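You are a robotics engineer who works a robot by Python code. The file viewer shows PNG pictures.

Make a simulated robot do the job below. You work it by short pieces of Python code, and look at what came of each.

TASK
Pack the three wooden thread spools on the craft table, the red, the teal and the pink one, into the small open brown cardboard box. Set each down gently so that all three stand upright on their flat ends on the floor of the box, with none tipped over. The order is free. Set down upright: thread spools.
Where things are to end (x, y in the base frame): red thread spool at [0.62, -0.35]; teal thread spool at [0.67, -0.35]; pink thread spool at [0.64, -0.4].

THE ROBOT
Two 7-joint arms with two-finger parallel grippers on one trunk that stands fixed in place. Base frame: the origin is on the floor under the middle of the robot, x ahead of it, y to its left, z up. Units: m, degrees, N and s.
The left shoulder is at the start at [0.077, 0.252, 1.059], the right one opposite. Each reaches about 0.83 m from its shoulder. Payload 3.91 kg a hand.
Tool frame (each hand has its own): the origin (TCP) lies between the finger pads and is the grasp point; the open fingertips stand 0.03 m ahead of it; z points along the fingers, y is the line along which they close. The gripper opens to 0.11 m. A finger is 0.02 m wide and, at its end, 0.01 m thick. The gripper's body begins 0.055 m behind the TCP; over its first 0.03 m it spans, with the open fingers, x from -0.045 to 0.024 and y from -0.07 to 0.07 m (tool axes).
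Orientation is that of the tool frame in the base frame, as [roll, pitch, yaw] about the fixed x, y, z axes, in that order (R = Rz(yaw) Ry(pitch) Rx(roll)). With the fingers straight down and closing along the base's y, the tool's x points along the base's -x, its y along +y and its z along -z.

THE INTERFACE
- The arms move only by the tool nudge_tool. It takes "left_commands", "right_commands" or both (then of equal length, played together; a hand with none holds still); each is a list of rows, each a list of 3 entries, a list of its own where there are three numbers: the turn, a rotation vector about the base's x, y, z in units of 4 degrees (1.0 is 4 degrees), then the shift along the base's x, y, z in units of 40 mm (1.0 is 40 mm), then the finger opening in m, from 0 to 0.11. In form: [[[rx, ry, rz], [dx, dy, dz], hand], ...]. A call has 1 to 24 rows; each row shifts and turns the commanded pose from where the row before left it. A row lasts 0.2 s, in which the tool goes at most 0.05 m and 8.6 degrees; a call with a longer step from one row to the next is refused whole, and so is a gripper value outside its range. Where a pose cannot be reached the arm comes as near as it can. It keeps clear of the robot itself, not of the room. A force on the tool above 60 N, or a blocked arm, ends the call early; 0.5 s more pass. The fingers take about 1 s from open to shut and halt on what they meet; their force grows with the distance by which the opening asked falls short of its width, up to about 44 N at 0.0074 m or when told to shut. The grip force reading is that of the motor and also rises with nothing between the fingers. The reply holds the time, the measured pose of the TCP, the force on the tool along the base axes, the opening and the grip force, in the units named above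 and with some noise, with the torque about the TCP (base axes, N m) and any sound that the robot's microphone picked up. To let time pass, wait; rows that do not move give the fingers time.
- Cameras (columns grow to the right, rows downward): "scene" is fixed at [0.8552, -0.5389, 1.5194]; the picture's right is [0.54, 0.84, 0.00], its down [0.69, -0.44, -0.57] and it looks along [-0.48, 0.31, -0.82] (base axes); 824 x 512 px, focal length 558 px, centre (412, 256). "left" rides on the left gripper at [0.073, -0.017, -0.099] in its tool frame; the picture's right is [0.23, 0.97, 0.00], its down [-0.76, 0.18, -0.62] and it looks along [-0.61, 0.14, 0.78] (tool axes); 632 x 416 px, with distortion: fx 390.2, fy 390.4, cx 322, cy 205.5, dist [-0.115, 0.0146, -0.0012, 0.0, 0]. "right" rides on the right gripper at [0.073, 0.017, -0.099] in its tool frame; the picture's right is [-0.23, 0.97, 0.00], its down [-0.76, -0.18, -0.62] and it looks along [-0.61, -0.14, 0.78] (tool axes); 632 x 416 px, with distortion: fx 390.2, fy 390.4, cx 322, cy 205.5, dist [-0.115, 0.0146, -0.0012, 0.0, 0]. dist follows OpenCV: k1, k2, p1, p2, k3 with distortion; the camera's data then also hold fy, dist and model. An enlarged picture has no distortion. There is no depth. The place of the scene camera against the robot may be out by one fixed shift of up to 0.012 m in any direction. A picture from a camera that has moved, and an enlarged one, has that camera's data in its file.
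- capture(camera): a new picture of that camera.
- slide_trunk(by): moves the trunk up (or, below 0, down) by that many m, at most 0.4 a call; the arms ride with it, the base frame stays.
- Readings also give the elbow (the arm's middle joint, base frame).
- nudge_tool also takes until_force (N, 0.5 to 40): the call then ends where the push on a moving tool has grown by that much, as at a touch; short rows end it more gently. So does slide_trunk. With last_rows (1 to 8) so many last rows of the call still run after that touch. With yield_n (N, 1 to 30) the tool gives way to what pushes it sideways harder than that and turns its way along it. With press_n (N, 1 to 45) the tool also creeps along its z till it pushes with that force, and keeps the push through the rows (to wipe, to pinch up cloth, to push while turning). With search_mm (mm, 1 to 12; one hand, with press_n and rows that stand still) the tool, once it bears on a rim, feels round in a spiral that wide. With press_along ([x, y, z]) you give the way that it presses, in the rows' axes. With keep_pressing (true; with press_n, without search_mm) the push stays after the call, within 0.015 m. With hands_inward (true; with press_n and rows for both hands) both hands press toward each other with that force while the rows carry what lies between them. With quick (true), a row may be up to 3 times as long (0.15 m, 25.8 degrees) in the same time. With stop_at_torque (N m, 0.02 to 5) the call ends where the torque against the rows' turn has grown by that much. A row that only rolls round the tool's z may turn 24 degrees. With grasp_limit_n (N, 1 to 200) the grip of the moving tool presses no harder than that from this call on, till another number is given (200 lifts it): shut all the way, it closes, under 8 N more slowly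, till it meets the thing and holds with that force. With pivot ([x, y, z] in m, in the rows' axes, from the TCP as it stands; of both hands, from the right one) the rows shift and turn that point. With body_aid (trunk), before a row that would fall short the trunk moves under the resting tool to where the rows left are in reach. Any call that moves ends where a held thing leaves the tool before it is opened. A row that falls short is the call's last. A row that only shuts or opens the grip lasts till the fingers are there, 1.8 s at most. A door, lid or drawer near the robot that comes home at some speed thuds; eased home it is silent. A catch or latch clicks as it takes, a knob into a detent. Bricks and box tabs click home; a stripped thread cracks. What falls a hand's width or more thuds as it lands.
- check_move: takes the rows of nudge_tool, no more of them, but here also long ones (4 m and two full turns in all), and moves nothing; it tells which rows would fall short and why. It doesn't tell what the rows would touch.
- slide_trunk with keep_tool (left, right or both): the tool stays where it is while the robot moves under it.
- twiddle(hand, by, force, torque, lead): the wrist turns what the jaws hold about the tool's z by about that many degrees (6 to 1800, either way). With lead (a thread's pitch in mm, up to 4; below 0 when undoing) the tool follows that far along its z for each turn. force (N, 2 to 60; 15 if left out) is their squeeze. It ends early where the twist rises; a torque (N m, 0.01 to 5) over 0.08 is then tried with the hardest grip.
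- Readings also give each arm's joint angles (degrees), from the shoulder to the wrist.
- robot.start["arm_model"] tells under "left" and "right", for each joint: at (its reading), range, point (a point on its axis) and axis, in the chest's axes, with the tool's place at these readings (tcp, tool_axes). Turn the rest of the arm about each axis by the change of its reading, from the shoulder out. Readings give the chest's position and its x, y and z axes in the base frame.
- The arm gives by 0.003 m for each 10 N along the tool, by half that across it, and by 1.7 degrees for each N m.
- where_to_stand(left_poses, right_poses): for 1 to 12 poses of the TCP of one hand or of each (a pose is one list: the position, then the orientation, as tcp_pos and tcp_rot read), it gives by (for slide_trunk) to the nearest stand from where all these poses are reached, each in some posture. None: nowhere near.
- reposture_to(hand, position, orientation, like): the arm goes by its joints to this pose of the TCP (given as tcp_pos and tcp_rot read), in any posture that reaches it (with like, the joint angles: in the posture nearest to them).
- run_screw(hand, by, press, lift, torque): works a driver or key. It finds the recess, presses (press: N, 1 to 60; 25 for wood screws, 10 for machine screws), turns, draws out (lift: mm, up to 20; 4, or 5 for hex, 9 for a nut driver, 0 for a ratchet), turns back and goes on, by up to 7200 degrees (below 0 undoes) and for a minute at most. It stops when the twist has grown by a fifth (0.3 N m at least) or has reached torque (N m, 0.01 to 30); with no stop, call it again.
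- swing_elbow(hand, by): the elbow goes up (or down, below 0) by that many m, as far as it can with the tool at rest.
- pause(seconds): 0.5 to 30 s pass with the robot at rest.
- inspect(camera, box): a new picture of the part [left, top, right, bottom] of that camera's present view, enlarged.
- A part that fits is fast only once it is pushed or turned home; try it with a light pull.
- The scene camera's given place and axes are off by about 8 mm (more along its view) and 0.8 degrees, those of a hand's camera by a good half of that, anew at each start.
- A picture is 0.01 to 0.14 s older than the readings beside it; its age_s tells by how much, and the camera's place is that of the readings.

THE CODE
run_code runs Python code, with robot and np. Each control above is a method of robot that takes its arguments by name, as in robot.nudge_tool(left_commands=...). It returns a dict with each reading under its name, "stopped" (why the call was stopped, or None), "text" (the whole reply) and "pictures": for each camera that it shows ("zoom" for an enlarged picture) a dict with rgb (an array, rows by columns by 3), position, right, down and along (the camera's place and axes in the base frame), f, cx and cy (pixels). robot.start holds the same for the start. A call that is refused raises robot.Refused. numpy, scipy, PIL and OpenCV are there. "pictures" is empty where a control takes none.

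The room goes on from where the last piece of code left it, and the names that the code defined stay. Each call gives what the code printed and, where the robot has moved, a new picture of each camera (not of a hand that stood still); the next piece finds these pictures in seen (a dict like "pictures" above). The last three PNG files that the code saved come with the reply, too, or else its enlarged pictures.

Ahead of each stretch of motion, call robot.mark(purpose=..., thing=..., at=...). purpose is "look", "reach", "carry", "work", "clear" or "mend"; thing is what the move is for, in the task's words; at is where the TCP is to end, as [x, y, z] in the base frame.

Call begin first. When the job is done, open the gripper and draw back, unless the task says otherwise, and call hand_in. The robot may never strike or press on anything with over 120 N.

Request:
begin()

```text
The code runs in /workdir/runs/start0.
time_s: 0.0
left_tcp_pos: [0.4326, -0.0038, 1.0546]
left_tcp_rot: [-180.0, 0.1, -179.9]
left_wrist_force: [0.3, 0.0, 0.5]
left_moment: [-0.03, 0.01, 0.02]
left_finger_gap: 0.1101
left_finger_force: 0.0
left_joint angles: [129.2, 8.1, -64.8, 95.2, 100.0, -115.2, 91.0]
left_elbow: [0.4063, 0.2763, 1.1131]
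right_tcp_pos: [0.3142, -0.3878, 1.0045]
right_tcp_rot: [-180.0, 0.0, 179.9]
right_wrist_force: [0.3, 0.2, -0.6]
right_moment: [-0.02, 0.01, -0.02]
right_finger_gap: 0.1101
right_finger_force: 0.0
right_joint angles: [35.7, 92.1, 25.6, 134.3, 112.5, -108.6, 48.5]
right_elbow: [0.1038, -0.5825, 1.0844]
trunk travel left (down, up): [-0.321, 0.193]
chest position: [0.0605, 0.0006, 1.0702]
chest axes: [[0.8438, 0.0, -0.5366], [0.0, 1.0, 0.0], [0.5366, 0.0, 0.8438]]
at 0 s; pictures: scene, right, left
```

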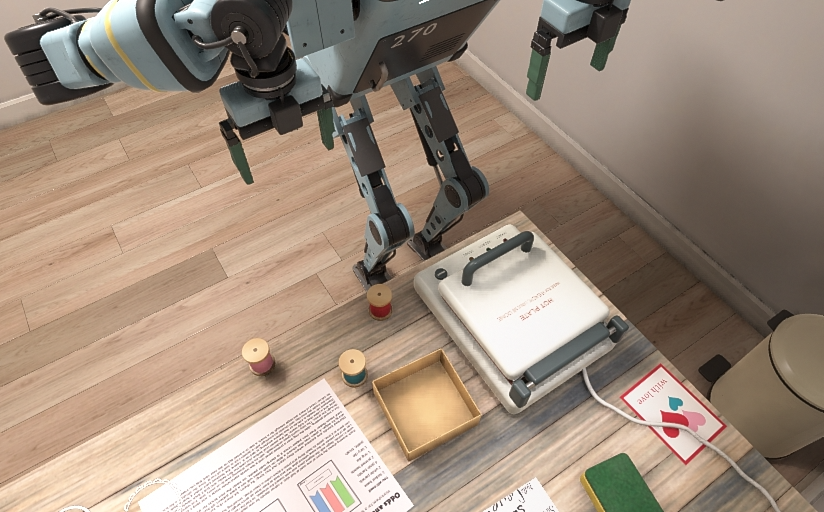

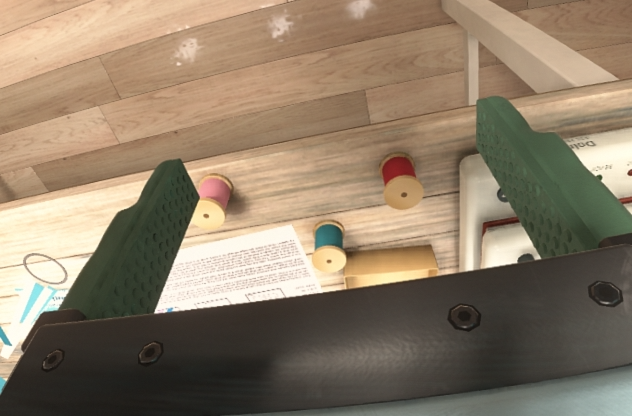

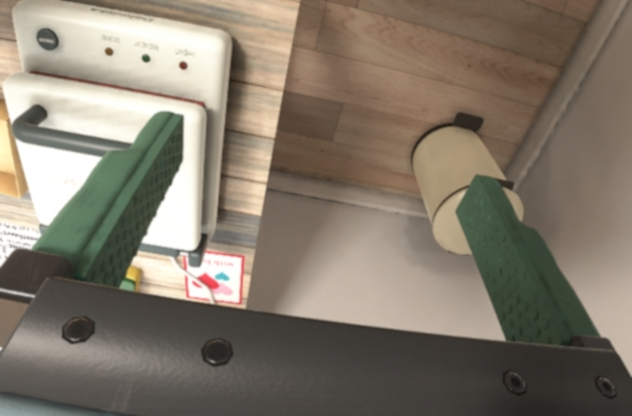

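```python
from PIL import Image
import cv2
S=robot.start
print(S.keys())
for k,v in S['pictures'].items():
    print(k,{a:(b if a!='rgb' else b.shape) for a,b in v.items()})
print(S['arm_model'])
z1=robot.inspect(camera='scene',box=[320,270,500,470])
print(z1['text'])
z1=z1['pictures']['zoom']
print({a:(b if a!='rgb' else b.shape) for a,b in z1.items()})
Image.fromarray(z1['rgb']).save('z1.png')
z2=robot.inspect(camera='scene',box=[220,270,410,400])['pictures']['zoom']
Image.fromarray(z2['rgb']).save('z2.png')
z3=robot.inspect(camera='right',box=[180,135,450,305])['pictures']['zoom']
Image.fromarray(z3['rgb']).save('z3.png')
for z in (z2,z3):print({a:(b if a!='rgb' else b.shape) for a,b in z.items()})
```

```text
dict_keys(['stopped', 'text', 'time_s', 'left_tcp_pos', 'left_tcp_rot', 'left_wrist_force', 'left_moment', 'left_finger_gap', 'left_finger_force', 'left_joint angles', 'left_elbow', 'right_tcp_pos', 'right_tcp_rot', 'right_wrist_force', 'right_moment', 'right_finger_gap', 'right_finger_force', 'right_joint angles', 'right_elbow', 'trunk travel left (down, up)', 'chest position', 'chest axes', 'pictures', 'arm_model'])
scene {'position': array([ 0.8552, -0.5389,  1.5194]), 'right': array([0.5389, 0.8424, 0.    ]), 'down': array([ 0.692 , -0.4427, -0.5702]), 'along': array([-0.4803,  0.3072, -0.8215]), 'f': 557.7, 'cx': 412.0, 'cy': 256.0, 'age_s': 0.089, 'rgb': (512, 824, 3)}
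right {'position': array([ 0.2405, -0.369 ,  1.1031]), 'right': array([ 2.285e-01,  9.736e-01, -3.000e-04]), 'down': array([ 0.7611, -0.1784,  0.6236]), 'along': array([ 0.6071, -0.1427, -0.7817]), 'f': 390.2, 'cx': 322.0, 'cy': 205.5, 'fy': 390.4, 'dist': array([-0.115 ,  0.0146, -0.0012,  0.    ,  0.    ]), 'model': 'radial', 'age_s': 0.03, 'rgb': (416, 632, 3)}
left {'position': array([ 0.36  , -0.0218,  1.1545]), 'right': array([-0.229 ,  0.9734,  0.0012]), 'down': array([0.7609, 0.1782, 0.6239]), 'along': array([ 0.6071,  0.1438, -0.7815]), 'f': 390.2, 'cx': 322.0, 'cy': 205.5, 'fy': 390.4, 'dist': array([-0.115 ,  0.0146, -0.0012,  0.    ,  0.    ]), 'model': 'radial', 'age_s': 0.051, 'rgb': (416, 632, 3)}
{'left': {'at': [129.23, 8.1, -64.8, 95.24, 99.98, -115.17, 90.96], 'range': [[-66.0, 170.0], [-23.0, 147.0], [-147.0, 147.0], [2.0, 144.0], [-164.0, 164.0], [-115.0, 115.0], [-172.0, 172.0]], 'point': [[0.02, 0.182, 0.0], [0.02, 0.252, 0.0], [0.0966, 0.2661, 0.0625], [0.2701, 0.272, 0.2207], [0.2689, 0.1848, 0.2751], [0.2188, -0.0042, 0.3485], [0.2483, -0.0042, 0.3021]], 'axis': [[0.0, -1.0, 0.0], [-0.6325, 0.0, 0.7746], [-0.7668, -0.1409, -0.6262], [0.6188, -0.4216, -0.6629], [0.2399, 0.9049, -0.3515], [-0.8439, 0.0154, -0.5362], [-0.5363, 0.0001, 0.844]], 'slides': [False, False, False, False, False, False, False], 'tcp': [0.3207, -0.0042, 0.1882], 'tool_axes': [[-0.844, -0.0014, -0.5363], [-0.0011, 1.0, -0.0008], [0.5363, -0.0001, -0.844]]}, 'right': {'at': [35.74, 92.11, 25.59, 134.32, 112.54, -108.64, 48.55], 'range': [[-66.0, 170.0], [-23.0, 147.0], [-147.0, 147.0], [2.0, 144.0], [-164.0, 164.0], [-115.0, 115.0], [-172.0, 172.0]], 'point': [[0.02, -0.182, 0.0], [0.02, -0.252, 0.0], [0.0179, -0.3518, 0.003], [0.0272, -0.5841, 0.0363], [0.0721, -0.5355, 0.1149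], [0.147, -0.3872, 0.2417], [0.1765, -0.3873, 0.1953]], 'axis': [[0.0, -1.0, 0.0], [-0.8117, 0.0, -0.5841], [-0.0215, -0.9993, 0.0299], [-0.877, 0.0333, 0.4793], [0.3585, 0.7095, 0.6067], [0.6317, -0.6628, 0.402], [0.5367, -0.0002, -0.8438]], 'slides': [False, False, False, False, False, False, False], 'tcp': [0.2489, -0.3873, 0.0813], 'tool_axes': [[-0.8438, 0.0011, -0.5367], [0.001, 1.0, 0.0004], [0.5367, -0.0002, -0.8438]]}}
2.56 times; it has an f, cx and cy of its own
{'position': array([ 0.8552, -0.5389,  1.5194]), 'right': array([0.5389, 0.8424, 0.    ]), 'down': array([ 0.692 , -0.4427, -0.5702]), 'along': array([-0.4803,  0.3072, -0.8215]), 'f': 1427.7, 'cx': 417.1, 'cy': -35.8, 'age_s': 0.089, 'rgb': (512, 824, 3)}
{'position': array([ 0.8552, -0.5389,  1.5194]), 'right': array([0.5389, 0.8424, 0.    ]), 'down': array([ 0.692 , -0.4427, -0.5702]), 'along': array([-0.4803,  0.3072, -0.8215]), 'f': 2196.5, 'cx': 794.0, 'cy': -55.1, 'age_s': 0.089, 'rgb': (512, 824, 3)}
{'position': array([ 0.2405, -0.369 ,  1.1031]), 'right': array([ 2.285e-01,  9.736e-01, -3.000e-04]), 'down': array([ 0.7611, -0.1784,  0.6236]), 'along': array([ 0.6071, -0.1427, -0.7817]), 'f': 893.1, 'cx': 332.7, 'cy': 172.8, 'age_s': 0.03, 'rgb': (415, 632, 3)}
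at 0 s; pictures: z1.png, z2.png, z3.png
```

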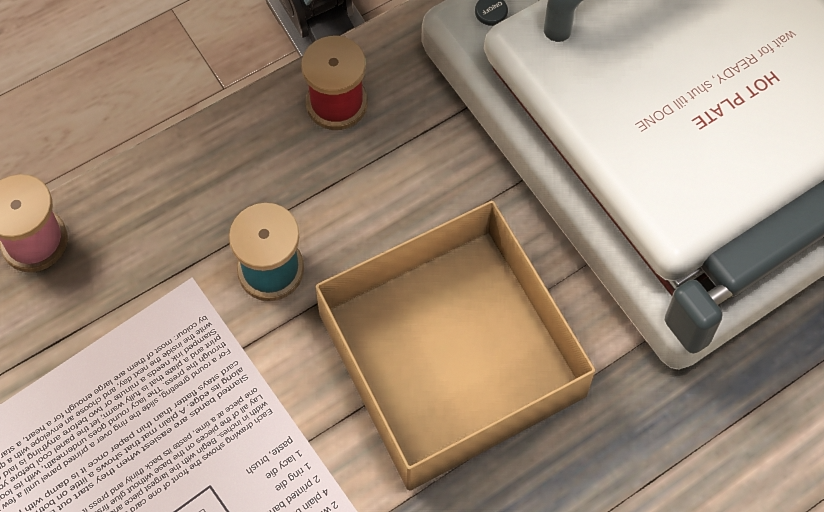

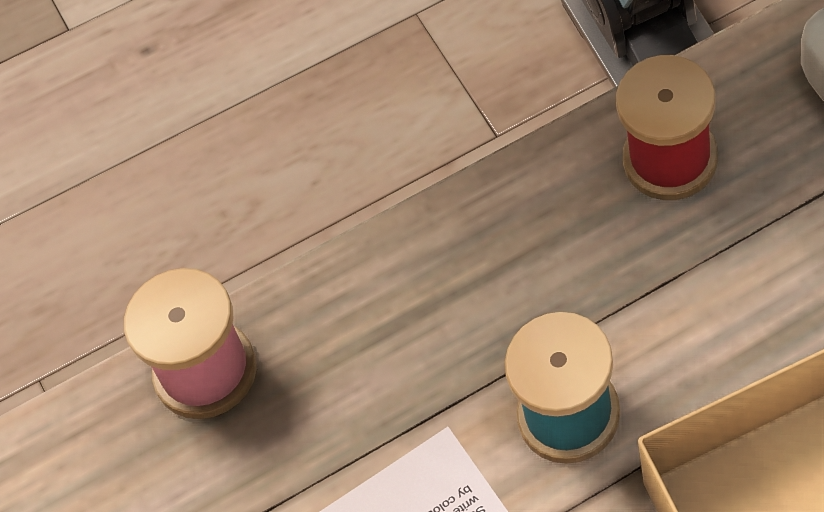

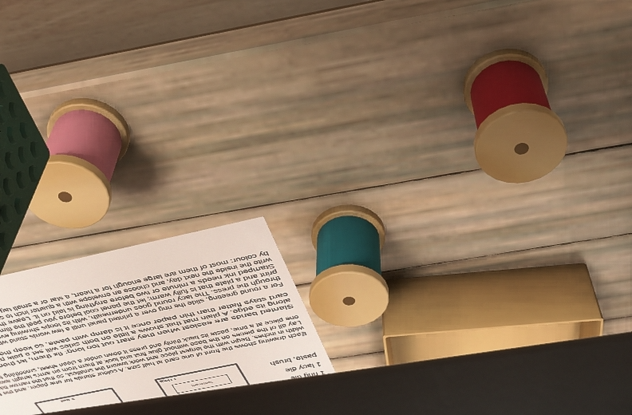

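```python
def ray(c,u,v):
    if 'dist' in c:
        K=np.array([[c['f'],0,c['cx']],[0,c.get('fy',c['f']),c['cy']],[0,0,1]])
        x,y=cv2.undistortPoints(np.array([[[u,v]]],float),K,np.array(c['dist']))[0,0]
    else:
        x=(u-c['cx'])/c['f'];y=(v-c['cy'])/c['f']
    d=c['along']+x*c['right']+y*c['down']
    return np.array(c['position']),d/np.linalg.norm(d)
def tri(*obs):
    A=np.zeros((3,3));b=np.zeros(3);rs=[]
    for o in obs:
        p,d=ray(*o);M=np.eye(3)-np.outer(d,d);A+=M;b+=M@p;rs.append((p,M))
    X=np.linalg.solve(A,b)
    return X,[np.linalg.norm(M@(X-p)) for p,M in rs]
def onz(c,u,v,z):
    p,d=ray(c,u,v);return p+d*(z-p[2])/d[2]
def proj(c,X):
    q=np.array(X)-c['position'];x=q@c['right']/(q@c['along']);y=q@c['down']/(q@c['along'])
    if 'dist' in c:
        k1,k2,p1,p2,k3=c['dist'];r=x*x+y*y;s=1+k1*r+k2*r*r
        x,y=x*s+2*p1*x*y+p2*(r+2*x*x),y*s+p1*(r+2*y*y)+2*p2*x*y
    return np.array([c['cx']+c['f']*x,c['cy']+c.get('fy',c['f'])*y])
np.set_printoptions(precision=4,suppress=True)
print('red',tri((z2,665.5,95.5),(z3,521.5,148.5)))
print('teal',tri((z2,558.5,359.5),(z3,349,301)))
print('pink',tri((z2,177,315),(z3,65,197)))
print('paper',tri((z2,448,428),(z3,263,217)))
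print('box near -y top',tri((z1,317,286),(z3,383,337)))
print('box near +y top',tri((z1,493,202),(z3,603,319)))
a=robot.inspect(camera='scene',box=[360,340,500,470])['pictures']['zoom'];z4=a
Image.fromarray(a['rgb']).save('z4.png')
a=robot.inspect(camera='right',box=[300,210,450,300])['pictures']['zoom'];z5=a
Image.fromarray(a['rgb']).save('z5.png')
a=robot.inspect(camera='scene',box=[400,210,640,420])['pictures']['zoom'];z6=a
Image.fromarray(a['rgb']).save('z6.png')
```

```text
red (array([ 0.4725, -0.3476,  0.8099]), [np.float64(0.0035988884744584883), np.float64(0.0035988884744584475)])
teal (array([ 0.5447, -0.4349,  0.8102]), [np.float64(0.0022963292403447673), np.float64(0.0022963292403447846)])
pink (array([ 0.4564, -0.5406,  0.8074]), [np.float64(0.001635559481536586), np.float64(0.001635559481536638)])
paper (array([ 0.5253, -0.4749,  0.7613]), [np.float64(0.002381047895834994), np.float64(0.0023810478958350106)])
box near -y top (array([ 0.5823, -0.4251,  0.8026]), [np.float64(0.001847221528395473), np.float64(0.0018472215283955192)])
box near +y top (array([ 0.5923, -0.3181,  0.8034]), [np.float64(0.0032416501899564525), np.float64(0.003241650189956429)])
at 0 s; pictures: z4.png, z5.png, z6.png
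```

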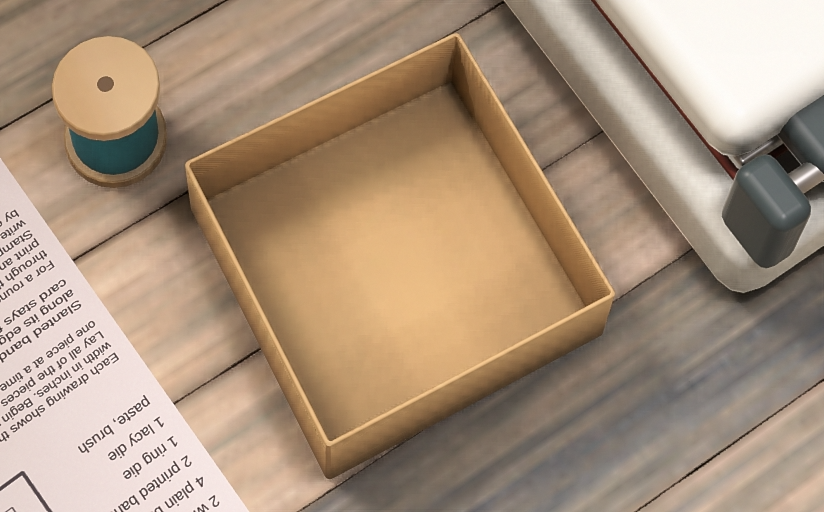

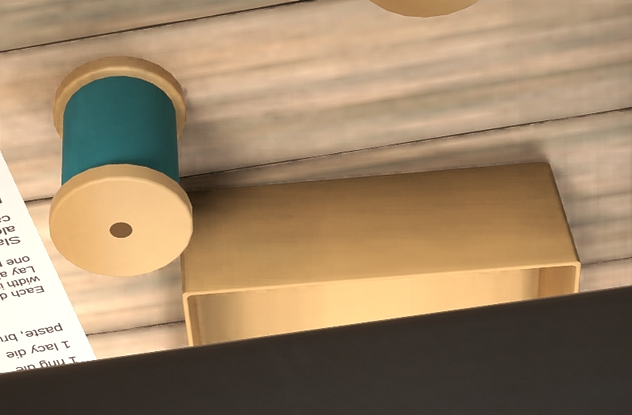

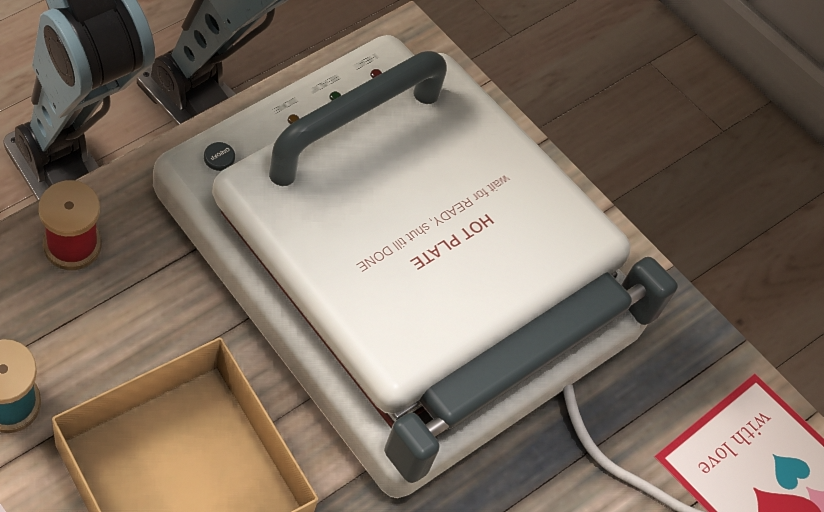

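```python
for n,(u,v) in dict(a=(186,161),b=(458,34),c=(614,295),d=(329,445)).items():
    print(n,onz(z4,u,v,0.803))
print(tri((z4,186,161),(z5,183,293)),tri((z4,458,34),(z5,581,262)))
print('box bottom',onz(z5,549,163,0.761), onz(z4,329,479,0.761),onz(z4,605,333,0.761))
# diam
for c,p,q in [(z2,(506,362),(612,358)),(z2,(617,98),(714,94)),(z2,(124,320),(231,310)),(z5,(50,230),(192,228)),(z3,(474,148),(567,146))]:
    print(np.linalg.norm(onz(c,*p,0.809)-onz(c,*q,0.809)))
print('core',np.linalg.norm(onz(z5,63,140,0.787)-onz(z5,178,140,0.787)))
L=S['pictures']['left'];Rr=S['pictures']['right'];Sc=S['pictures']['scene']
print('button',tri((z6,219,153),(L,47,40)))
print('lamps',tri((z6,293,119),(L,108,51)),tri((z6,376,73),(L,183,65)))
print('hinge',onz(z6,412,432,0.83),onz(z6,412,432,0.85),onz(z6,395,497,0.77),onz(z6,385,400,0.83),onz(z6,218,178,0.83))
print('hinge left',tri((z6,655,272),(L,195,259)))
```

```text
a [ 0.5809 -0.4267  0.803 ]
b [ 0.5919 -0.3211  0.803 ]
c [ 0.6978 -0.3309  0.803 ]
d [ 0.6879 -0.4365  0.803 ]
(array([ 0.5812, -0.4248,  0.8027]), [np.float64(0.0018886899427061794), np.float64(0.001888689942706177)]) (array([ 0.592 , -0.3179,  0.8034]), [np.float64(0.003235903611375409), np.float64(0.003235903611375384)])
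box bottom [ 0.5974 -0.3142  0.761 ] [ 0.6875 -0.4365  0.761 ] [ 0.6977 -0.3293  0.761 ]
0.03683278635719565
0.03643298611781706
0.03729943347225069
0.037361392769163206
0.03817020793712886
core 0.030983125560587823
button (array([ 0.4949, -0.2486,  0.8085]), [np.float64(0.007022987215187609), np.float64(0.007022987215187588)])
lamps (array([ 0.4966, -0.1925,  0.805 ]), [np.float64(0.006854160093048393), np.float64(0.006854160093048488)]) (array([ 0.4959, -0.1238,  0.8045]), [np.float64(0.007704261582530916), np.float64(0.007704261582530906)])
hinge [ 0.7014 -0.2747  0.83  ] [ 0.7058 -0.2824  0.85  ] [ 0.7127 -0.2838  0.77  ] [ 0.6795 -0.2756  0.83  ] [ 0.5147 -0.272   0.83  ]
hinge left (array([ 0.7073, -0.0964,  0.8416]), [np.float64(0.00832158870948525), np.float64(0.008321588709485224)])
at 0 s; pictures: none, as the robot has not moved
```

```python
f1=robot.inspect(camera='scene',box=[205,90,355,195])['pictures']['zoom'];Image.fromarray(f1['rgb']).save('f1.png')
f2=robot.inspect(camera='scene',box=[500,15,640,110])['pictures']['zoom'];Image.fromarray(f2['rgb']).save('f2.png')
f3=robot.inspect(camera='right',box=[430,80,632,260])['pictures']['zoom'];Image.fromarray(f3['rgb']).save('f3.png')
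```

```text
at 0 s; pictures: f1.png, f2.png, f3.png
```

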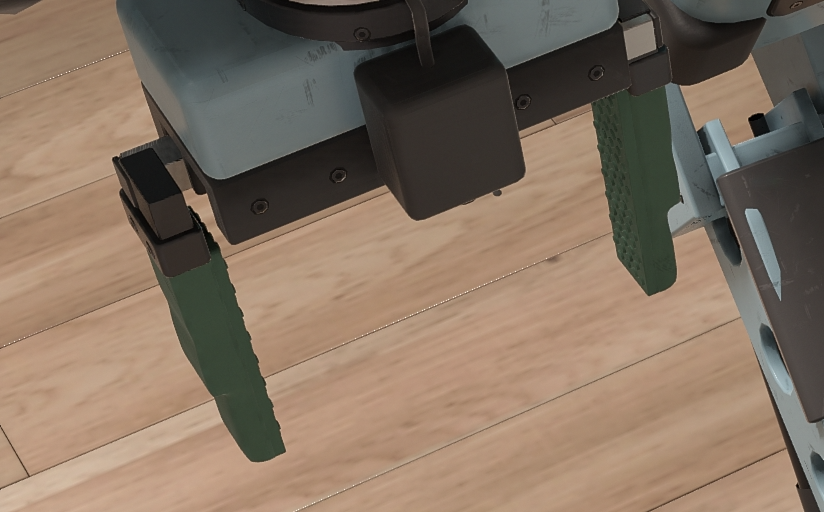

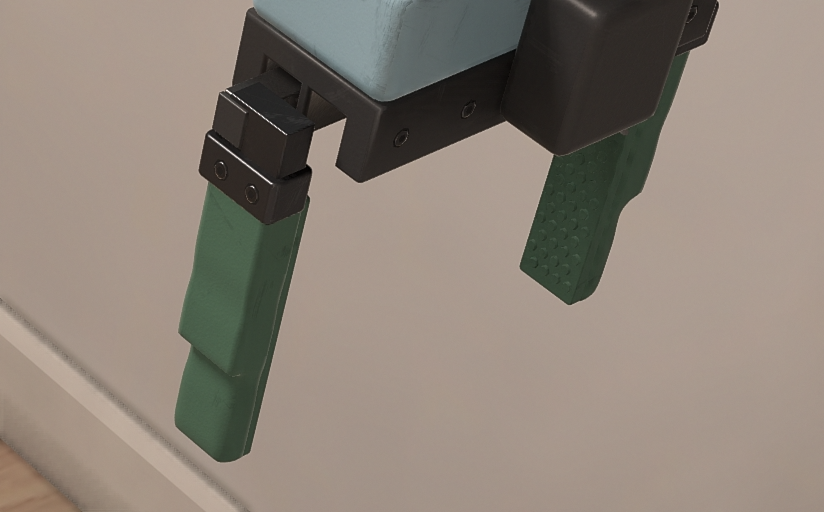

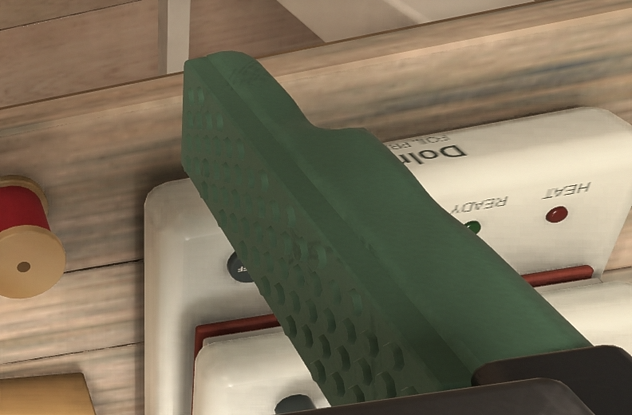

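```python
from scipy.spatial.transform import Rotation as Rot
from scipy.interpolate import CubicSpline, BPoly
def Rof(rpy): return Rot.from_euler('xyz',rpy,degrees=True)
def Rdown(yaw): return Rof([180,0,180+yaw])
last=S
def pose(r=None):
    r=r or last
    return np.array(r['right_tcp_pos']),Rof(r['right_tcp_rot'])
def bez(P,t):
    P=np.array(P,float)
    return BPoly(P[:,None,:],[0,1])(t)
def plan(ctrl,R1,g0,g1,n,start=None,rot_span=(0,1),g_span=(0,1)):
    p0,R0=start or pose()
    tt=np.linspace(0,1,400);C=bez([p0]+list(ctrl),tt)
    s=np.r_[0,np.cumsum(np.linalg.norm(np.diff(C,axis=0),axis=1))]
    u=np.linspace(0,1,n+1);e=0.75*(3*u**2-2*u**3)+0.25*u
    P=np.array([np.interp(e*s[-1],s,C[:,k]) for k in range(3)]).T
    rv=np.degrees((R1*R0.inv()).as_rotvec())
    def sp(a):
        w=np.clip((u-a[0])/(a[1]-a[0]),0,1);return 0.5*(3*w**2-2*w**3)+0.5*w
    er=sp(rot_span);eg=sp(g_span)
    rows=[[list(map(float,rv*(er[i+1]-er[i])/4)),list(map(float,(P[i+1]-P[i])/0.04)),float(g0+(g1-g0)*eg[i+1])] for i in range(n)]
    return rows,P
def go(rows,**k):
    global last
    last=robot.nudge_tool(right_commands=rows,**k)
    print({a:last[a] for a in last if a.startswith('right_') or a in('stopped','time_s') or 'sound' in a})
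    return last
for tgt,yaw in [([0.545,-0.435,0.826],-5.5),([0.668,-0.361,0.826],-5.5),([0.668,-0.361,0.90],-5.5),([0.4725,-0.348,0.826],-5.5),([0.456,-0.54,0.826],84.5),([0.456,-0.54,0.826],-95.5),([0.638,-0.40,0.826],84.5),([0.638,-0.40,0.826],-95.5)]:
    rows,P=plan([tgt],Rdown(yaw),0.11,0.11,20)
    print(tgt,yaw,robot.check_move(right_commands=rows)['text'])
g1=robot.inspect(camera='right',box=[455,85,545,165])['pictures']['zoom'];Image.fromarray(g1['rgb']).save('g1.png')
g2=robot.inspect(camera='right',box=[130,145,220,225])['pictures']['zoom'];Image.fromarray(g2['rgb']).save('g2.png')
p0,R0=pose()
for c,sy in((g1,1),(g2,-1)):
    for sx in(1,-1):
        X=p0+R0.apply([0.01*sx,0.055*sy,0.03]);print(sy,sx,proj(c,X),proj(f1,X))
```

```text
[0.545, -0.435, 0.826] -5.5 every row is in reach
[0.668, -0.361, 0.826] -5.5 every row is in reach
[0.668, -0.361, 0.9] -5.5 every row is in reach
[0.4725, -0.348, 0.826] -5.5 every row is in reach
[0.456, -0.54, 0.826] 84.5 every row is in reach
[0.456, -0.54, 0.826] -95.5 every row is in reach
[0.638, -0.4, 0.826] 84.5 every row is in reach
[0.638, -0.4, 0.826] -95.5 every row is in reach
1 1 [123.4734  75.7264] [623.5245 242.1431]
1 -1 [123.7026 317.7496] [656.2617 284.2153]
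-1 1 [321.9015  68.6596] [263.8245 394.4016]
-1 -1 [433.3448 271.8011] [293.3443 440.4098]
at 0 s; pictures: scene, g1.png, g2.png
```

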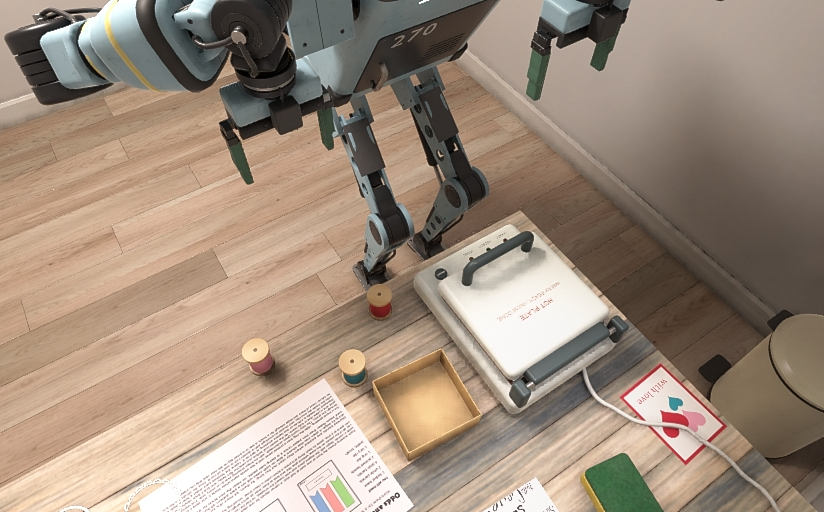

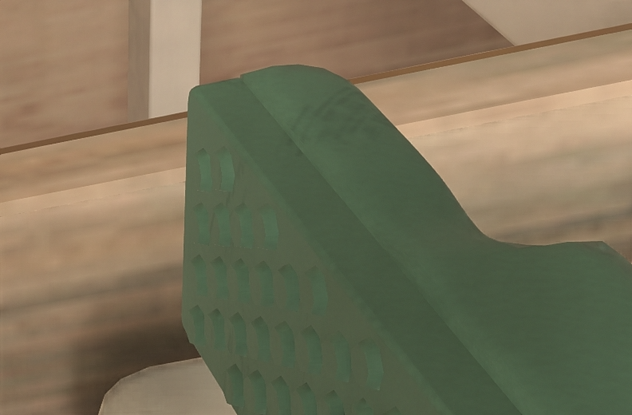

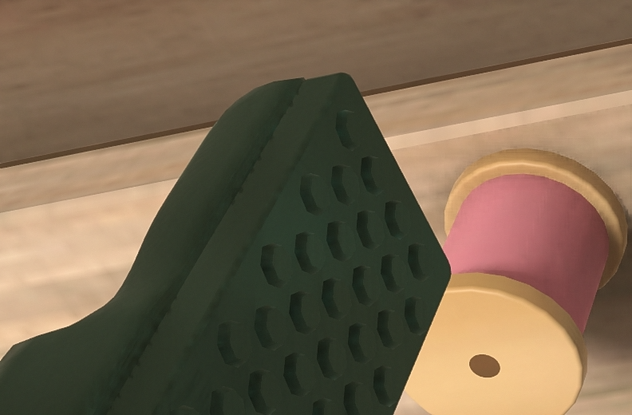

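```python
pose0=pose()
robot.mark(purpose='reach',thing='teal thread spool',at=[0.544,-0.437,0.825])
rows,P=plan([[0.44,-0.415,0.99],[0.544,-0.437,0.95],[0.544,-0.437,0.872]],Rdown(-5.5),0.11,0.062,12,g_span=(0.1,0.8))
print(P)
print(robot.check_move(right_commands=rows)['text'])
go(rows)
print(last['text'])
```

```text
[[ 0.3142 -0.3878  1.0045]
 [ 0.3243 -0.39    1.0033]
 [ 0.3417 -0.3937  1.0009]
 [ 0.3649 -0.3987  0.997 ]
 [ 0.3924 -0.4046  0.9913]
 [ 0.4224 -0.4111  0.9833]
 [ 0.4531 -0.4176  0.9726]
 [ 0.4825 -0.4239  0.9587]
 [ 0.5083 -0.4294  0.9413]
 [ 0.5279 -0.4336  0.9208]
 [ 0.5392 -0.436   0.8998]
 [ 0.5434 -0.4369  0.8824]
 [ 0.544  -0.437   0.872 ]]
every row is in reach
{'stopped': None, 'time_s': 2.9, 'right_tcp_pos': [0.5446, -0.4367, 0.8722], 'right_tcp_rot': [179.8, -0.2, 174.4], 'right_wrist_force': [-0.1, -1.2, -0.2], 'right_moment': [0.01, -0.01, 0.0], 'right_finger_gap': 0.0611, 'right_finger_force': 0.1, 'right_joint angles': [-19.1, 128.5, 31.0, 88.0, 116.3, -66.1, 24.1], 'right_elbow': [0.2649, -0.5018, 1.174]}
time_s: 2.9
left_tcp_pos: [0.4325, -0.0038, 1.0547]
left_tcp_rot: [-180.0, 0.1, -179.9]
left_wrist_force: [0.0, -0.5, 0.0]
left_moment: [0.02, 0.02, 0.0]
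left_finger_gap: 0.1101
left_finger_force: 0.0
left_joint angles: [129.2, 8.1, -64.8, 95.2, 100.0, -115.2, 91.0]
left_elbow: [0.4063, 0.2763, 1.1131]
right_tcp_pos: [0.5446, -0.4367, 0.8722]
right_tcp_rot: [179.8, -0.2, 174.4]
right_wrist_force: [-0.1, -1.2, -0.2]
right_moment: [0.01, -0.01, 0.0]
right_finger_gap: 0.0611
right_finger_force: 0.1
right_joint angles: [-19.1, 128.5, 31.0, 88.0, 116.3, -66.1, 24.1]
right_elbow: [0.2649, -0.5018, 1.174]
right joints allow a turn about the tool's z of: [160.0, -200.0]
trunk travel left (down, up): [-0.321, 0.193]
chest position: [0.0605, 0.0006, 1.0702]
chest axes: [[0.8438, 0.0, -0.5366], [0.0, 1.0, 0.0], [0.5366, 0.0, 0.8438]]
at 3 s; pictures: scene, right
```

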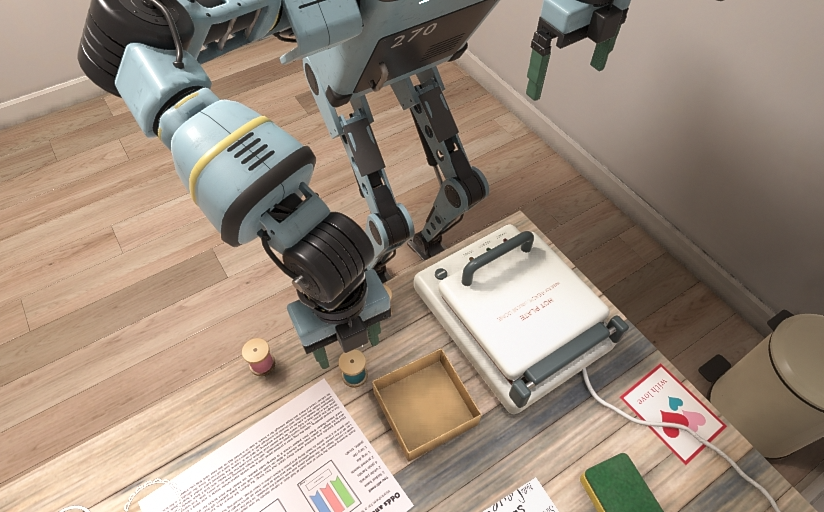

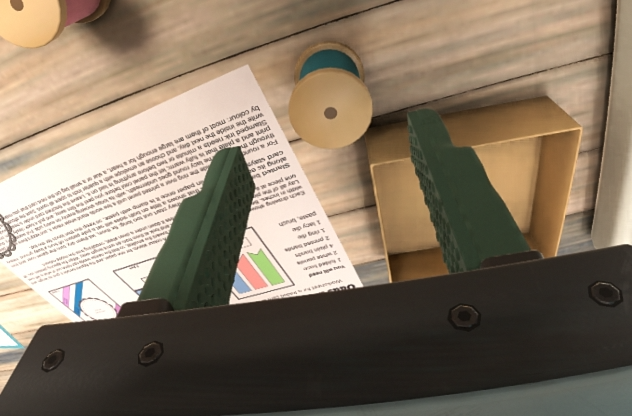

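```python
pose1=pose();R1pic=seen['right']
def zoom(cam,box,name):
    a=robot.inspect(camera=cam,box=box)['pictures']['zoom'];Image.fromarray(a['rgb']).save(name+'.png');return a
h1=zoom('right',[225,30,425,180],'h1')
h2=zoom('right',[355,85,625,275],'h2')
h3=zoom('scene',[290,310,410,400],'h3')
```

```text
at 3 s; pictures: h1.png, h2.png, h3.png
```

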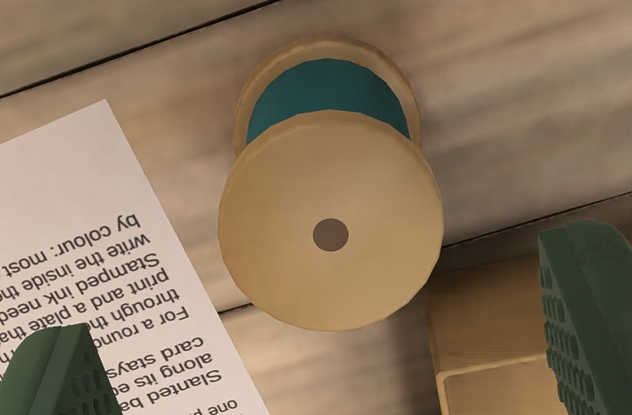

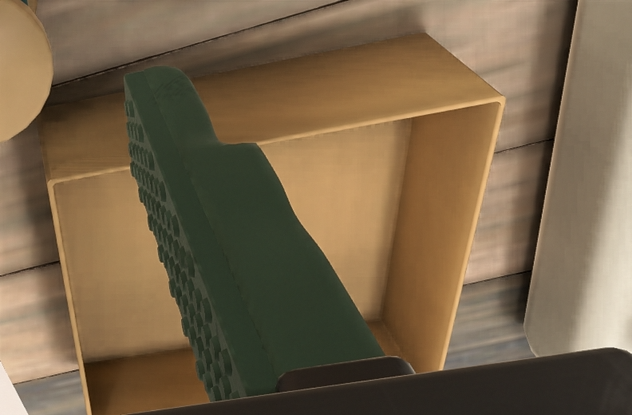

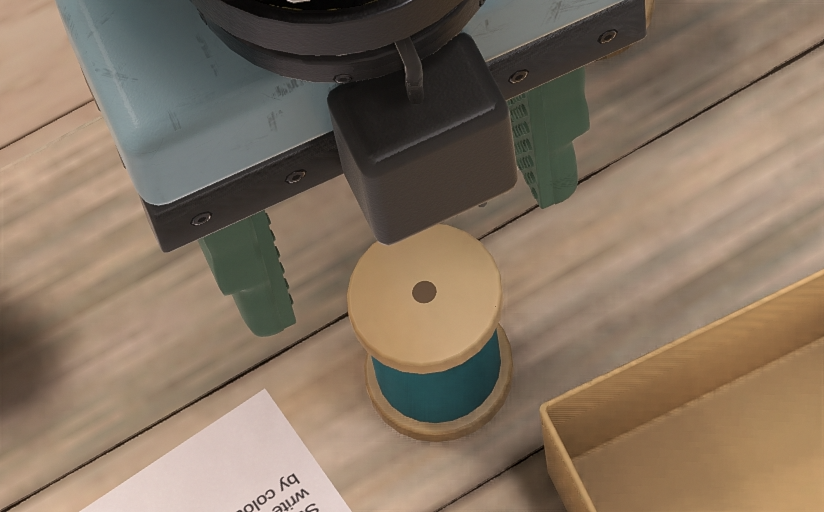

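```python
from scipy.optimize import least_squares
def corr(c,x):
    B=np.array([c['right'],c['down'],c['along']]).T
    B2=B@Rot.from_rotvec(x[3:6]).as_matrix()
    d=dict(c);d['position']=c['position']+B@x[:3];d['right'],d['down'],d['along']=B2.T
    return d
def dot(c,u,v,r):
    g=c['rgb'].astype(float).mean(2);u0,v0=int(u-r),int(v-r)
    u0=max(u0,0);v0=max(v0,0)
    w=g[v0:int(v+r)+1,u0:int(u+r)+1];th=(np.percentile(w,5)+np.percentile(w,85))/2
    yy,xx=np.nonzero(w<th);return (xx.mean()+u0,yy.mean()+v0)
OBS=[('red','s',z2,*dot(z2,665.5,95.5,13)),('red','h',z3,*dot(z3,521.5,148.5,12)),
('teal','s',z2,*dot(z2,558.5,359.5,14)),('teal','h',z5,*dot(z5,121,230,18)),('teal','h',h1,*dot(h1,330,235,28)),
('pink','s',z2,*dot(z2,177,315,14)),('pink','h',z3,*dot(z3,65,197,12)),('pink','h',R1pic,17,4.5),
('paper','s',h3,266,389),('paper','h',z3,263,217),('paper','h',h1,105.5,99),
('A','s',h3,540,405),('A','h',z5,183,293),('A','h',h2,47,180),
('B','s',z4,458,33),('B','h',z5,581,261),('B','h',h2,506,96),
('Bb','h',z5,549,162),('Bb','h',h2,426,32),
('Bi','s',z4,451,83),('Bi','h',h2,423,41)][:-2]
FOBS=[('h',g1,pose0,0.1101,1,1,189,88),('h',g1,pose0,0.1101,-1,1,182,330),('h',g2,pose0,0.1101,1,-1,348,70),('h',g2,pose0,0.1101,-1,-1,453,272),
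('s',f1,pose0,0.1101,1,1,617,255),('s',f1,pose0,0.1101,-1,1,647,296),('s',f1,pose0,0.1101,-1,-1,286,452),
('h',h1,pose1,0.0611,1,1,538,232),('h',h1,pose1,0.0611,1,-1,86,322),
('s',h3,pose1,0.0611,-1,1,541,209),('s',h3,pose1,0.0611,-1,-1,297,322)]
def ba(verbose=True):
    names=sorted({o[0] for o in OBS})
    X0=np.concatenate([tri(*[o[2:] for o in OBS if o[0]==n])[0] for n in names])
    def res(x):
        C={'h':x[:6],'s':x[6:12]};e=x[12:15];pts=dict(zip(names,x[15:].reshape(-1,3)))
        r=[x[:3]/0.003,x[3:6]/0.006,x[6:9]/0.008,x[9:12]/0.01,e/0.0007]
        def one(k,c,X,u,v):
            cc=corr(c,C[k]);dist=(X-cc['position'])@cc['along']
            return (proj(cc,X)-[u,v])/c['f']*dist/(0.0002+0.0006*dist)
        for n,k,c,u,v in OBS:r.append(one(k,c,pts[n],u,v))
        for k,c,(p,R),g,sx,sy,u,v in FOBS:
            r.append(one(k,c,p+R.apply([sx*(0.01+e[0]),sy*(g/2+0.0005+e[1]),0.03+e[2]]),u,v))
        return np.concatenate(r)
    s=least_squares(res,np.r_[np.zeros(15),X0],x_scale=0.001)
    sd=np.sqrt(np.diag(np.linalg.inv(s.jac.T@s.jac)))
    pts=dict(zip(names,s.x[15:].reshape(-1,3)))
    if verbose:
        print('h',s.x[:6],'s',s.x[6:12],'e',s.x[12:15]);print(np.round(s.fun,1))
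        for n,d in zip(names,sd[15:].reshape(-1,3)):print(n,pts[n],d)
    return s.x[:6],s.x[6:12],pts
CH,CS,PT=ba()
zr=(PT['A'][2]+PT['B'][2])/2
for n,(u,v) in dict(a=(186,161),b=(458,33),c=(615,295),d=(329,446)).items():
    print(n,onz(corr(z4,CS),u,v,zr))
hc=corr(h1,CH);zt=PT['teal'][2]
print('diam',np.linalg.norm(onz(hc,218,222,zt-0.002)-onz(hc,444,222,zt-0.002)))
```

```text
h [-0.0024 -0.      0.0011  0.0041 -0.0021 -0.011 ] s [ 0.003  -0.0002 -0.0127  0.0006  0.0018  0.0034] e [-0.0001  0.0002  0.    ]
[-0.8 -0.   0.4  0.7 -0.4 -1.8  0.4 -0.  -1.6  0.1  0.2  0.3 -0.2  0.3
  0.   0.3 -0.1 -0.2 -0.  -0.   0.2  0.3  0.2 -0.2 -0.1  0.3  0.8  0.2
  0.3 -0.3 -0.4 -0.2 -0.3  0.3 -0.5 -0.1  0.4 -0.9  0.3  0.1 -0.1  0.4
  0.1 -0.   0.4 -0.2  0.2  0.2 -0.2 -0.3 -0.3  0.2  0.2 -1.2 -0.2 -1.1
 -0.4 -0.4  0.2  0.1  0.5 -0.4 -0.3  0.4 -0.4  0.1  0.2  1.8 -0.1  0.3
  0.1  0.4 -0.3  0.2 -0.3]
A [ 0.5825 -0.4255  0.7982] [0.0005 0.0003 0.0011]
B [ 0.5937 -0.3164  0.7976] [0.0006 0.0005 0.0011]
Bb [ 0.5936 -0.3169  0.7583] [0.0009 0.0007 0.0015]
paper [ 0.5253 -0.4756  0.7584] [0.0004 0.0004 0.0012]
pink [ 0.4562 -0.542   0.8065] [0.0004 0.0005 0.001 ]
red [ 0.4721 -0.3471  0.8065] [0.0006 0.0005 0.0012]
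teal [ 0.5452 -0.4353  0.8068] [0.0004 0.0003 0.0011]
a [ 0.5823 -0.4245  0.7979]
b [ 0.5936 -0.3164  0.7979]
c [ 0.7023 -0.3267  0.7979]
d [ 0.6919 -0.4351  0.7979]
diam 0.03785165721752356
at 3 s; pictures: none, as the robot has not moved
```

```python
tg=[0.5452,-0.4353,0.822]
robot.mark(purpose='reach',thing='teal thread spool',at=tg)
rows,P=plan([tg],Rdown(-5.6),0.062,0.054,5)
rows.append([[0,0,0],[0,0,0],0.0])
go(rows,grasp_limit_n=16)
pose2=pose()
k1=zoom('right',[225,90,445,260],'k1')
k2=zoom('scene',[290,310,410,400],'k2')
```

```text
{'stopped': None, 'time_s': 6.0, 'right_tcp_pos': [0.5444, -0.4342, 0.823], 'right_tcp_rot': [-179.9, 0.2, 174.5], 'right_wrist_force': [0.9, -0.2, -0.5], 'right_moment': [0.01, 0.0, -0.02], 'right_finger_gap': 0.0367, 'right_finger_force': 13.5, 'right_joint angles': [-25.1, 129.2, 30.5, 87.8, 114.3, -59.7, 25.4], 'right_elbow': [0.2814, -0.4991, 1.1549]}
at 6 s; pictures: scene, right, k1.png, k2.png
```

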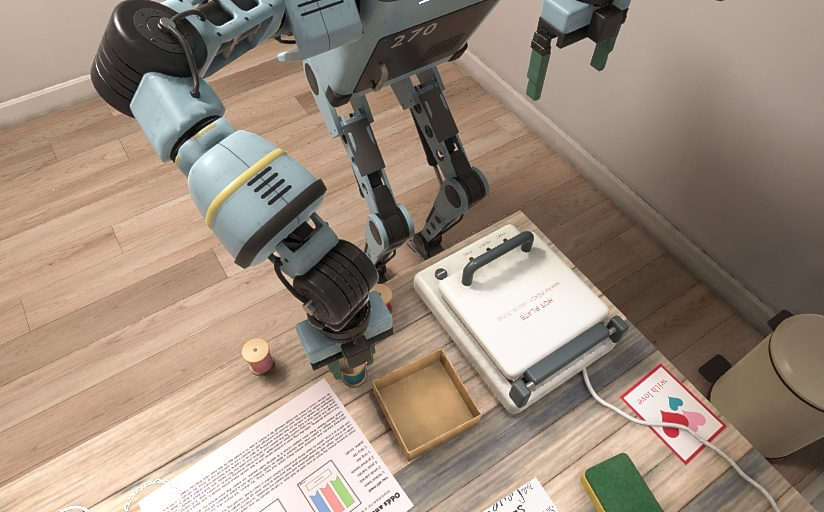

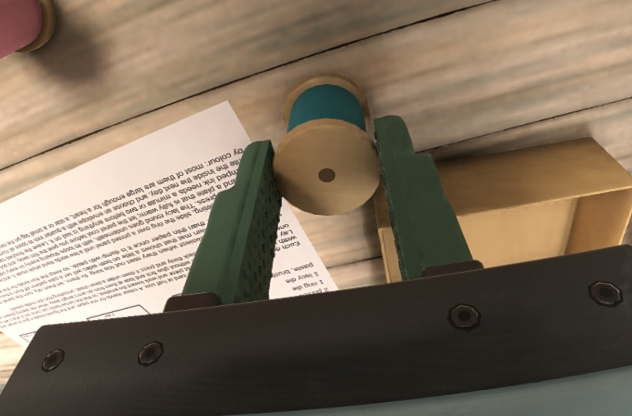

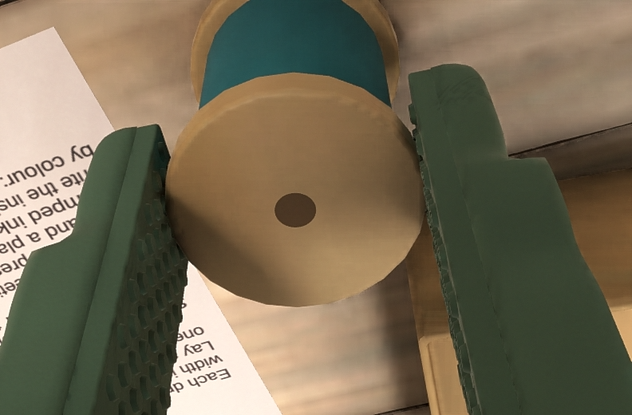

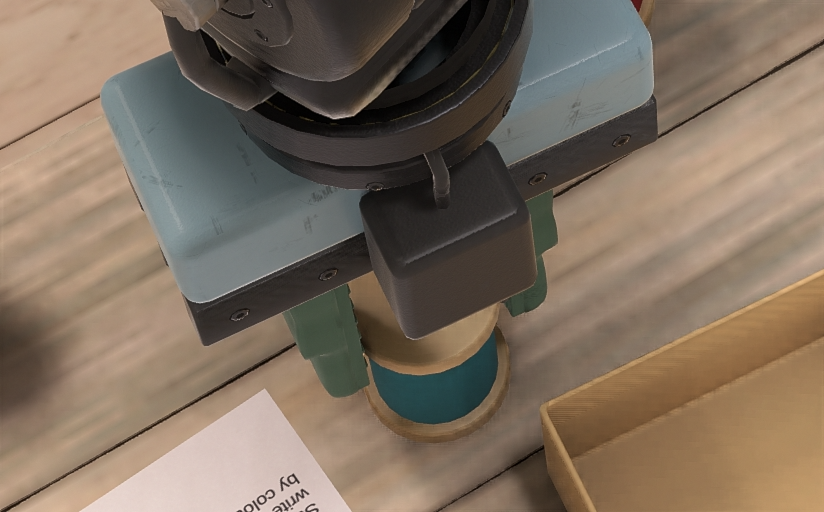

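```python
hole=dot(k1,295,210,32)
X=onz(corr(k1,CH),*hole,PT['teal'][2]);print('hole',X,'in tool',pose2[1].inv().apply(X-pose2[0]))
BC=np.array([0.6425,-0.3757]);th=np.radians(-5.6);U=np.array([np.cos(th),np.sin(th)]);V=np.array([-np.sin(th),np.cos(th)])
def bx(u,v):return BC+u*U+v*V
t=bx(0.026,0.019);p=pose()[0];print(t)
robot.mark(purpose='carry',thing='teal thread spool',at=[t[0],t[1],0.825])
rows,P=plan([[p[0],p[1],0.89],[p[0]-0.005,p[1],0.915],[t[0],t[1],0.915],[t[0],t[1],0.90],[t[0],t[1],0.868]],Rdown(-5.6),0,0,12)
print(P)
go(rows)
pose3=pose()
k3=zoom('right',[225,90,445,260],'k3')
k4=zoom('right',[130,0,470,230],'k4')
k5=zoom('scene',[360,340,500,470],'k5')
```

```text
hole [ 0.5469 -0.4365  0.8068] in tool [-0.0027 -0.002   0.0162]
[ 0.6702 -0.3593]
[[ 0.5444 -0.4342  0.823 ]
 [ 0.5444 -0.4342  0.8309]
 [ 0.5446 -0.434   0.8446]
 [ 0.5467 -0.4325  0.8627]
 [ 0.5551 -0.427   0.8818]
 [ 0.572  -0.4168  0.8954]
 [ 0.5928 -0.4044  0.9024]
 [ 0.6144 -0.3917  0.905 ]
 [ 0.6352 -0.3796  0.9039]
 [ 0.6536 -0.3689  0.899 ]
 [ 0.6664 -0.3615  0.8888]
 [ 0.6701 -0.3594  0.8759]
 [ 0.6702 -0.3593  0.868 ]]
{'stopped': None, 'time_s': 8.9, 'right_tcp_pos': [0.671, -0.3594, 0.8678], 'right_tcp_rot': [-179.9, 0.1, 174.5], 'right_wrist_force': [-1.1, 0.1, -0.4], 'right_moment': [-0.02, -0.04, 0.04], 'right_finger_gap': 0.0367, 'right_finger_force': 13.0, 'right_joint angles': [-48.6, 146.6, 67.3, 51.2, 106.9, -81.1, 20.6], 'right_elbow': [0.37, -0.4096, 1.093]}
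at 9 s; pictures: scene, right, k3.png, k4.png, k5.png
```

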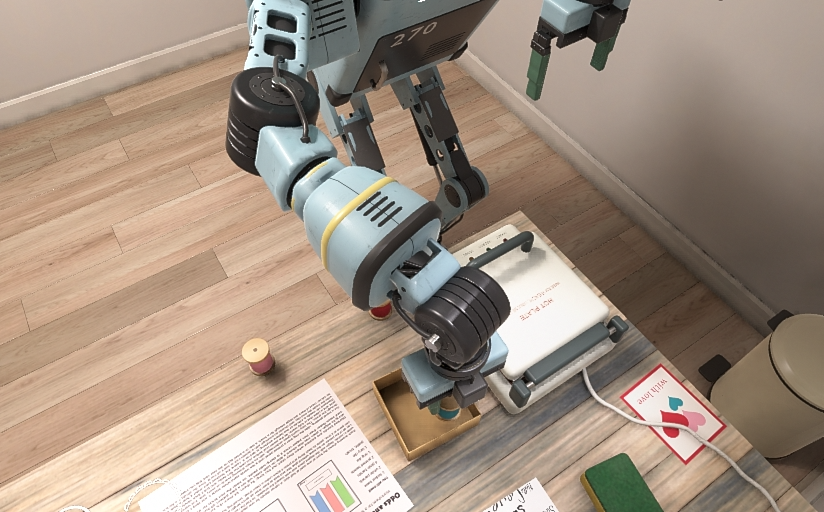

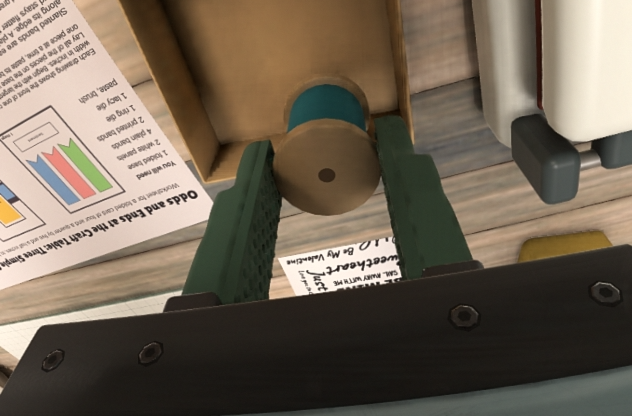

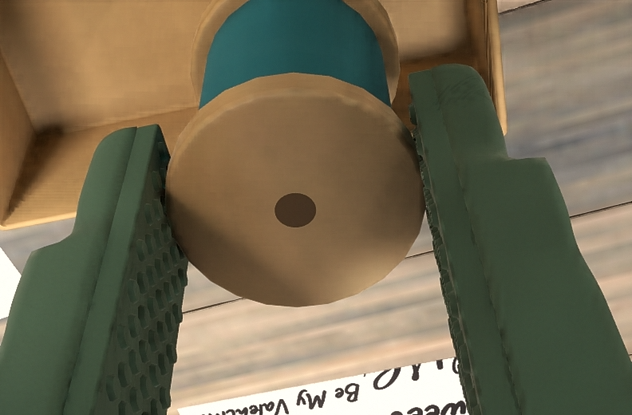

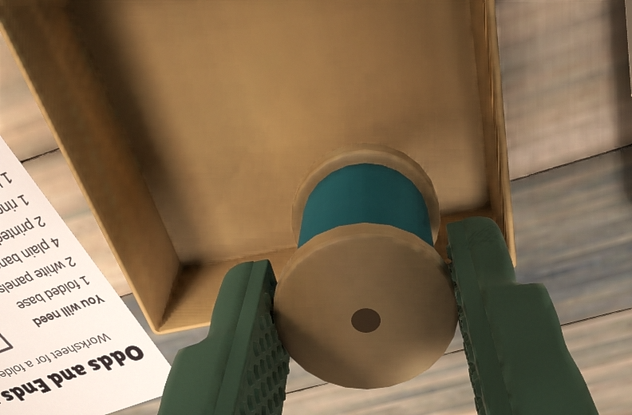

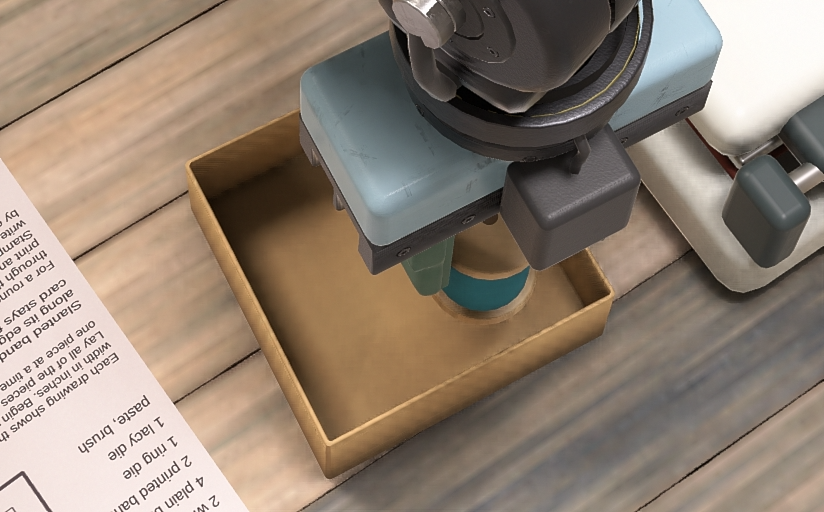

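```python
print(k1['position'],k3['position'],k4['position'],k3['f'])
print('D',onz(corr(k4,CH),156,336,zr),tri((corr(k4,CH),156,336),(corr(k5,CS),329,446)))
for uv in [(516,265),(495,0)]:
    X=onz(corr(k4,CH),*uv,zr);print('wall+v outer',X,(X[:2]-BC)@U,(X[:2]-BC)@V)
X=tri((corr(k3,CH),*hole),(corr(k5,CS),489,219));print(X,pose3[1].inv().apply(X[0]-pose3[0]))
for dz in(0.012,0.014,0.016):
    z=pose3[0][2]-dz;c=corr(k3,CH)
    X=onz(c,*hole,z);print(dz,pose3[1].inv().apply(X-pose3[0]),np.linalg.norm(onz(c,166,200,z-0.002)-onz(c,426,190,z-0.002)))
```

```text
[ 0.4735 -0.4101  0.9217] [ 0.6013 -0.336   0.9656] [ 0.6013 -0.336   0.9656] 935.1
D [ 0.694  -0.4364  0.7979] (array([ 0.6926, -0.4353,  0.8001]), [np.float64(0.0002366331734710306), np.float64(0.00023663317347105795)])
wall+v outer [ 0.7034 -0.3266  0.7979] 0.055775633300653896 0.05481637619574592
wall+v outer [ 0.6357 -0.3196  0.7979] -0.012220521284353667 0.05521919790028693
(array([ 0.6728, -0.3617,  0.8529]), [np.float64(0.00010827381429996108), np.float64(0.00010827381429991549)]) [-0.002  -0.0021  0.0149]
0.012 [-0.0001 -0.0016  0.012 ] 0.036675201146410374
0.014 [-0.0015 -0.0018  0.014 ] 0.03733656126193018
0.016 [-0.0028 -0.0021  0.016 ] 0.03799792137745008
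at 9 s; pictures: none, as the robot has not moved
```

```python
for uv in [(409,72),(159,124)]:
    X=onz(corr(k3,CH),*uv,pose3[0][2]-0.03);print(pose3[1].inv().apply(X-pose3[0]))
def lower(dxy,zc,g=0.0):
    z=pose()[0][2];d=z-(zc+0.004)
    fr=[0.25,0.3,0.25,0.13,0.07]
    rows=[[[0,0,0],[dxy[0]*f/0.04,dxy[1]*f/0.04,-d*f/0.04],g] for f in fr]
    rows+=[[[0,0,0],[0,0,-s/0.04],g] for s in [0.002,0.0012,0.001,0.001,0.001,0.001,0.001]]
    return go(rows,until_force=3.0)
lower([-0.0015,0.0],0.825)
print(last['text'][:400])
k6=zoom('right',[130,30,470,260],'k6')
k7=zoom('scene',[360,340,500,470],'k7')
```

```text
[0.0082 0.0174 0.03  ]
[ 0.0079 -0.0211  0.03  ]
{'stopped': "stopped in row 8 (right hand): the force on the tool changed by as much as was asked; the commanded pose now lies on the row's line, as far along as the tool got", 'time_s': 11.7, 'right_tcp_pos': [0.6693, -0.3605, 0.8267], 'right_tcp_rot': [-179.9, 0.2, 174.5], 'right_wrist_force': [-0.1, -0.3, 0.1], 'right_moment': [0.03, -0.02, 0.01], 'right_finger_gap': 0.0367, 'right_finger_force': 13.6, 'right_joint angles': [-52.2, 146.7, 66.4, 51.3, 106.5, -77.0, 20.8], 'right_elbow': [0.3689, -0.4125, 1.0775]}
time_s: 11.7
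left_tcp_pos: [0.4325, -0.0038, 1.0546]
left_tcp_rot: [-180.0, 0.1, -179.9]
left_wrist_force: [-0.6, 1.5, 0.9]
left_moment: [0.01, 0.01, -0.01]
left_finger_gap: 0.1101
left_finger_force: 0.1
left_joint angles: [129.0, 8.2, -64.9, 95.4, 99.8, -115.0, 90.9]
left_elbow: [0.4073, 0.2706, 1.1103]
right_tcp_pos: [0.6693, -0.3605, 0.8267]
right_tcp_rot: [-179.9, 0.2, 174.5]
right_wrist_force
at 12 s; pictures: scene, right, k6.png, k7.png
```

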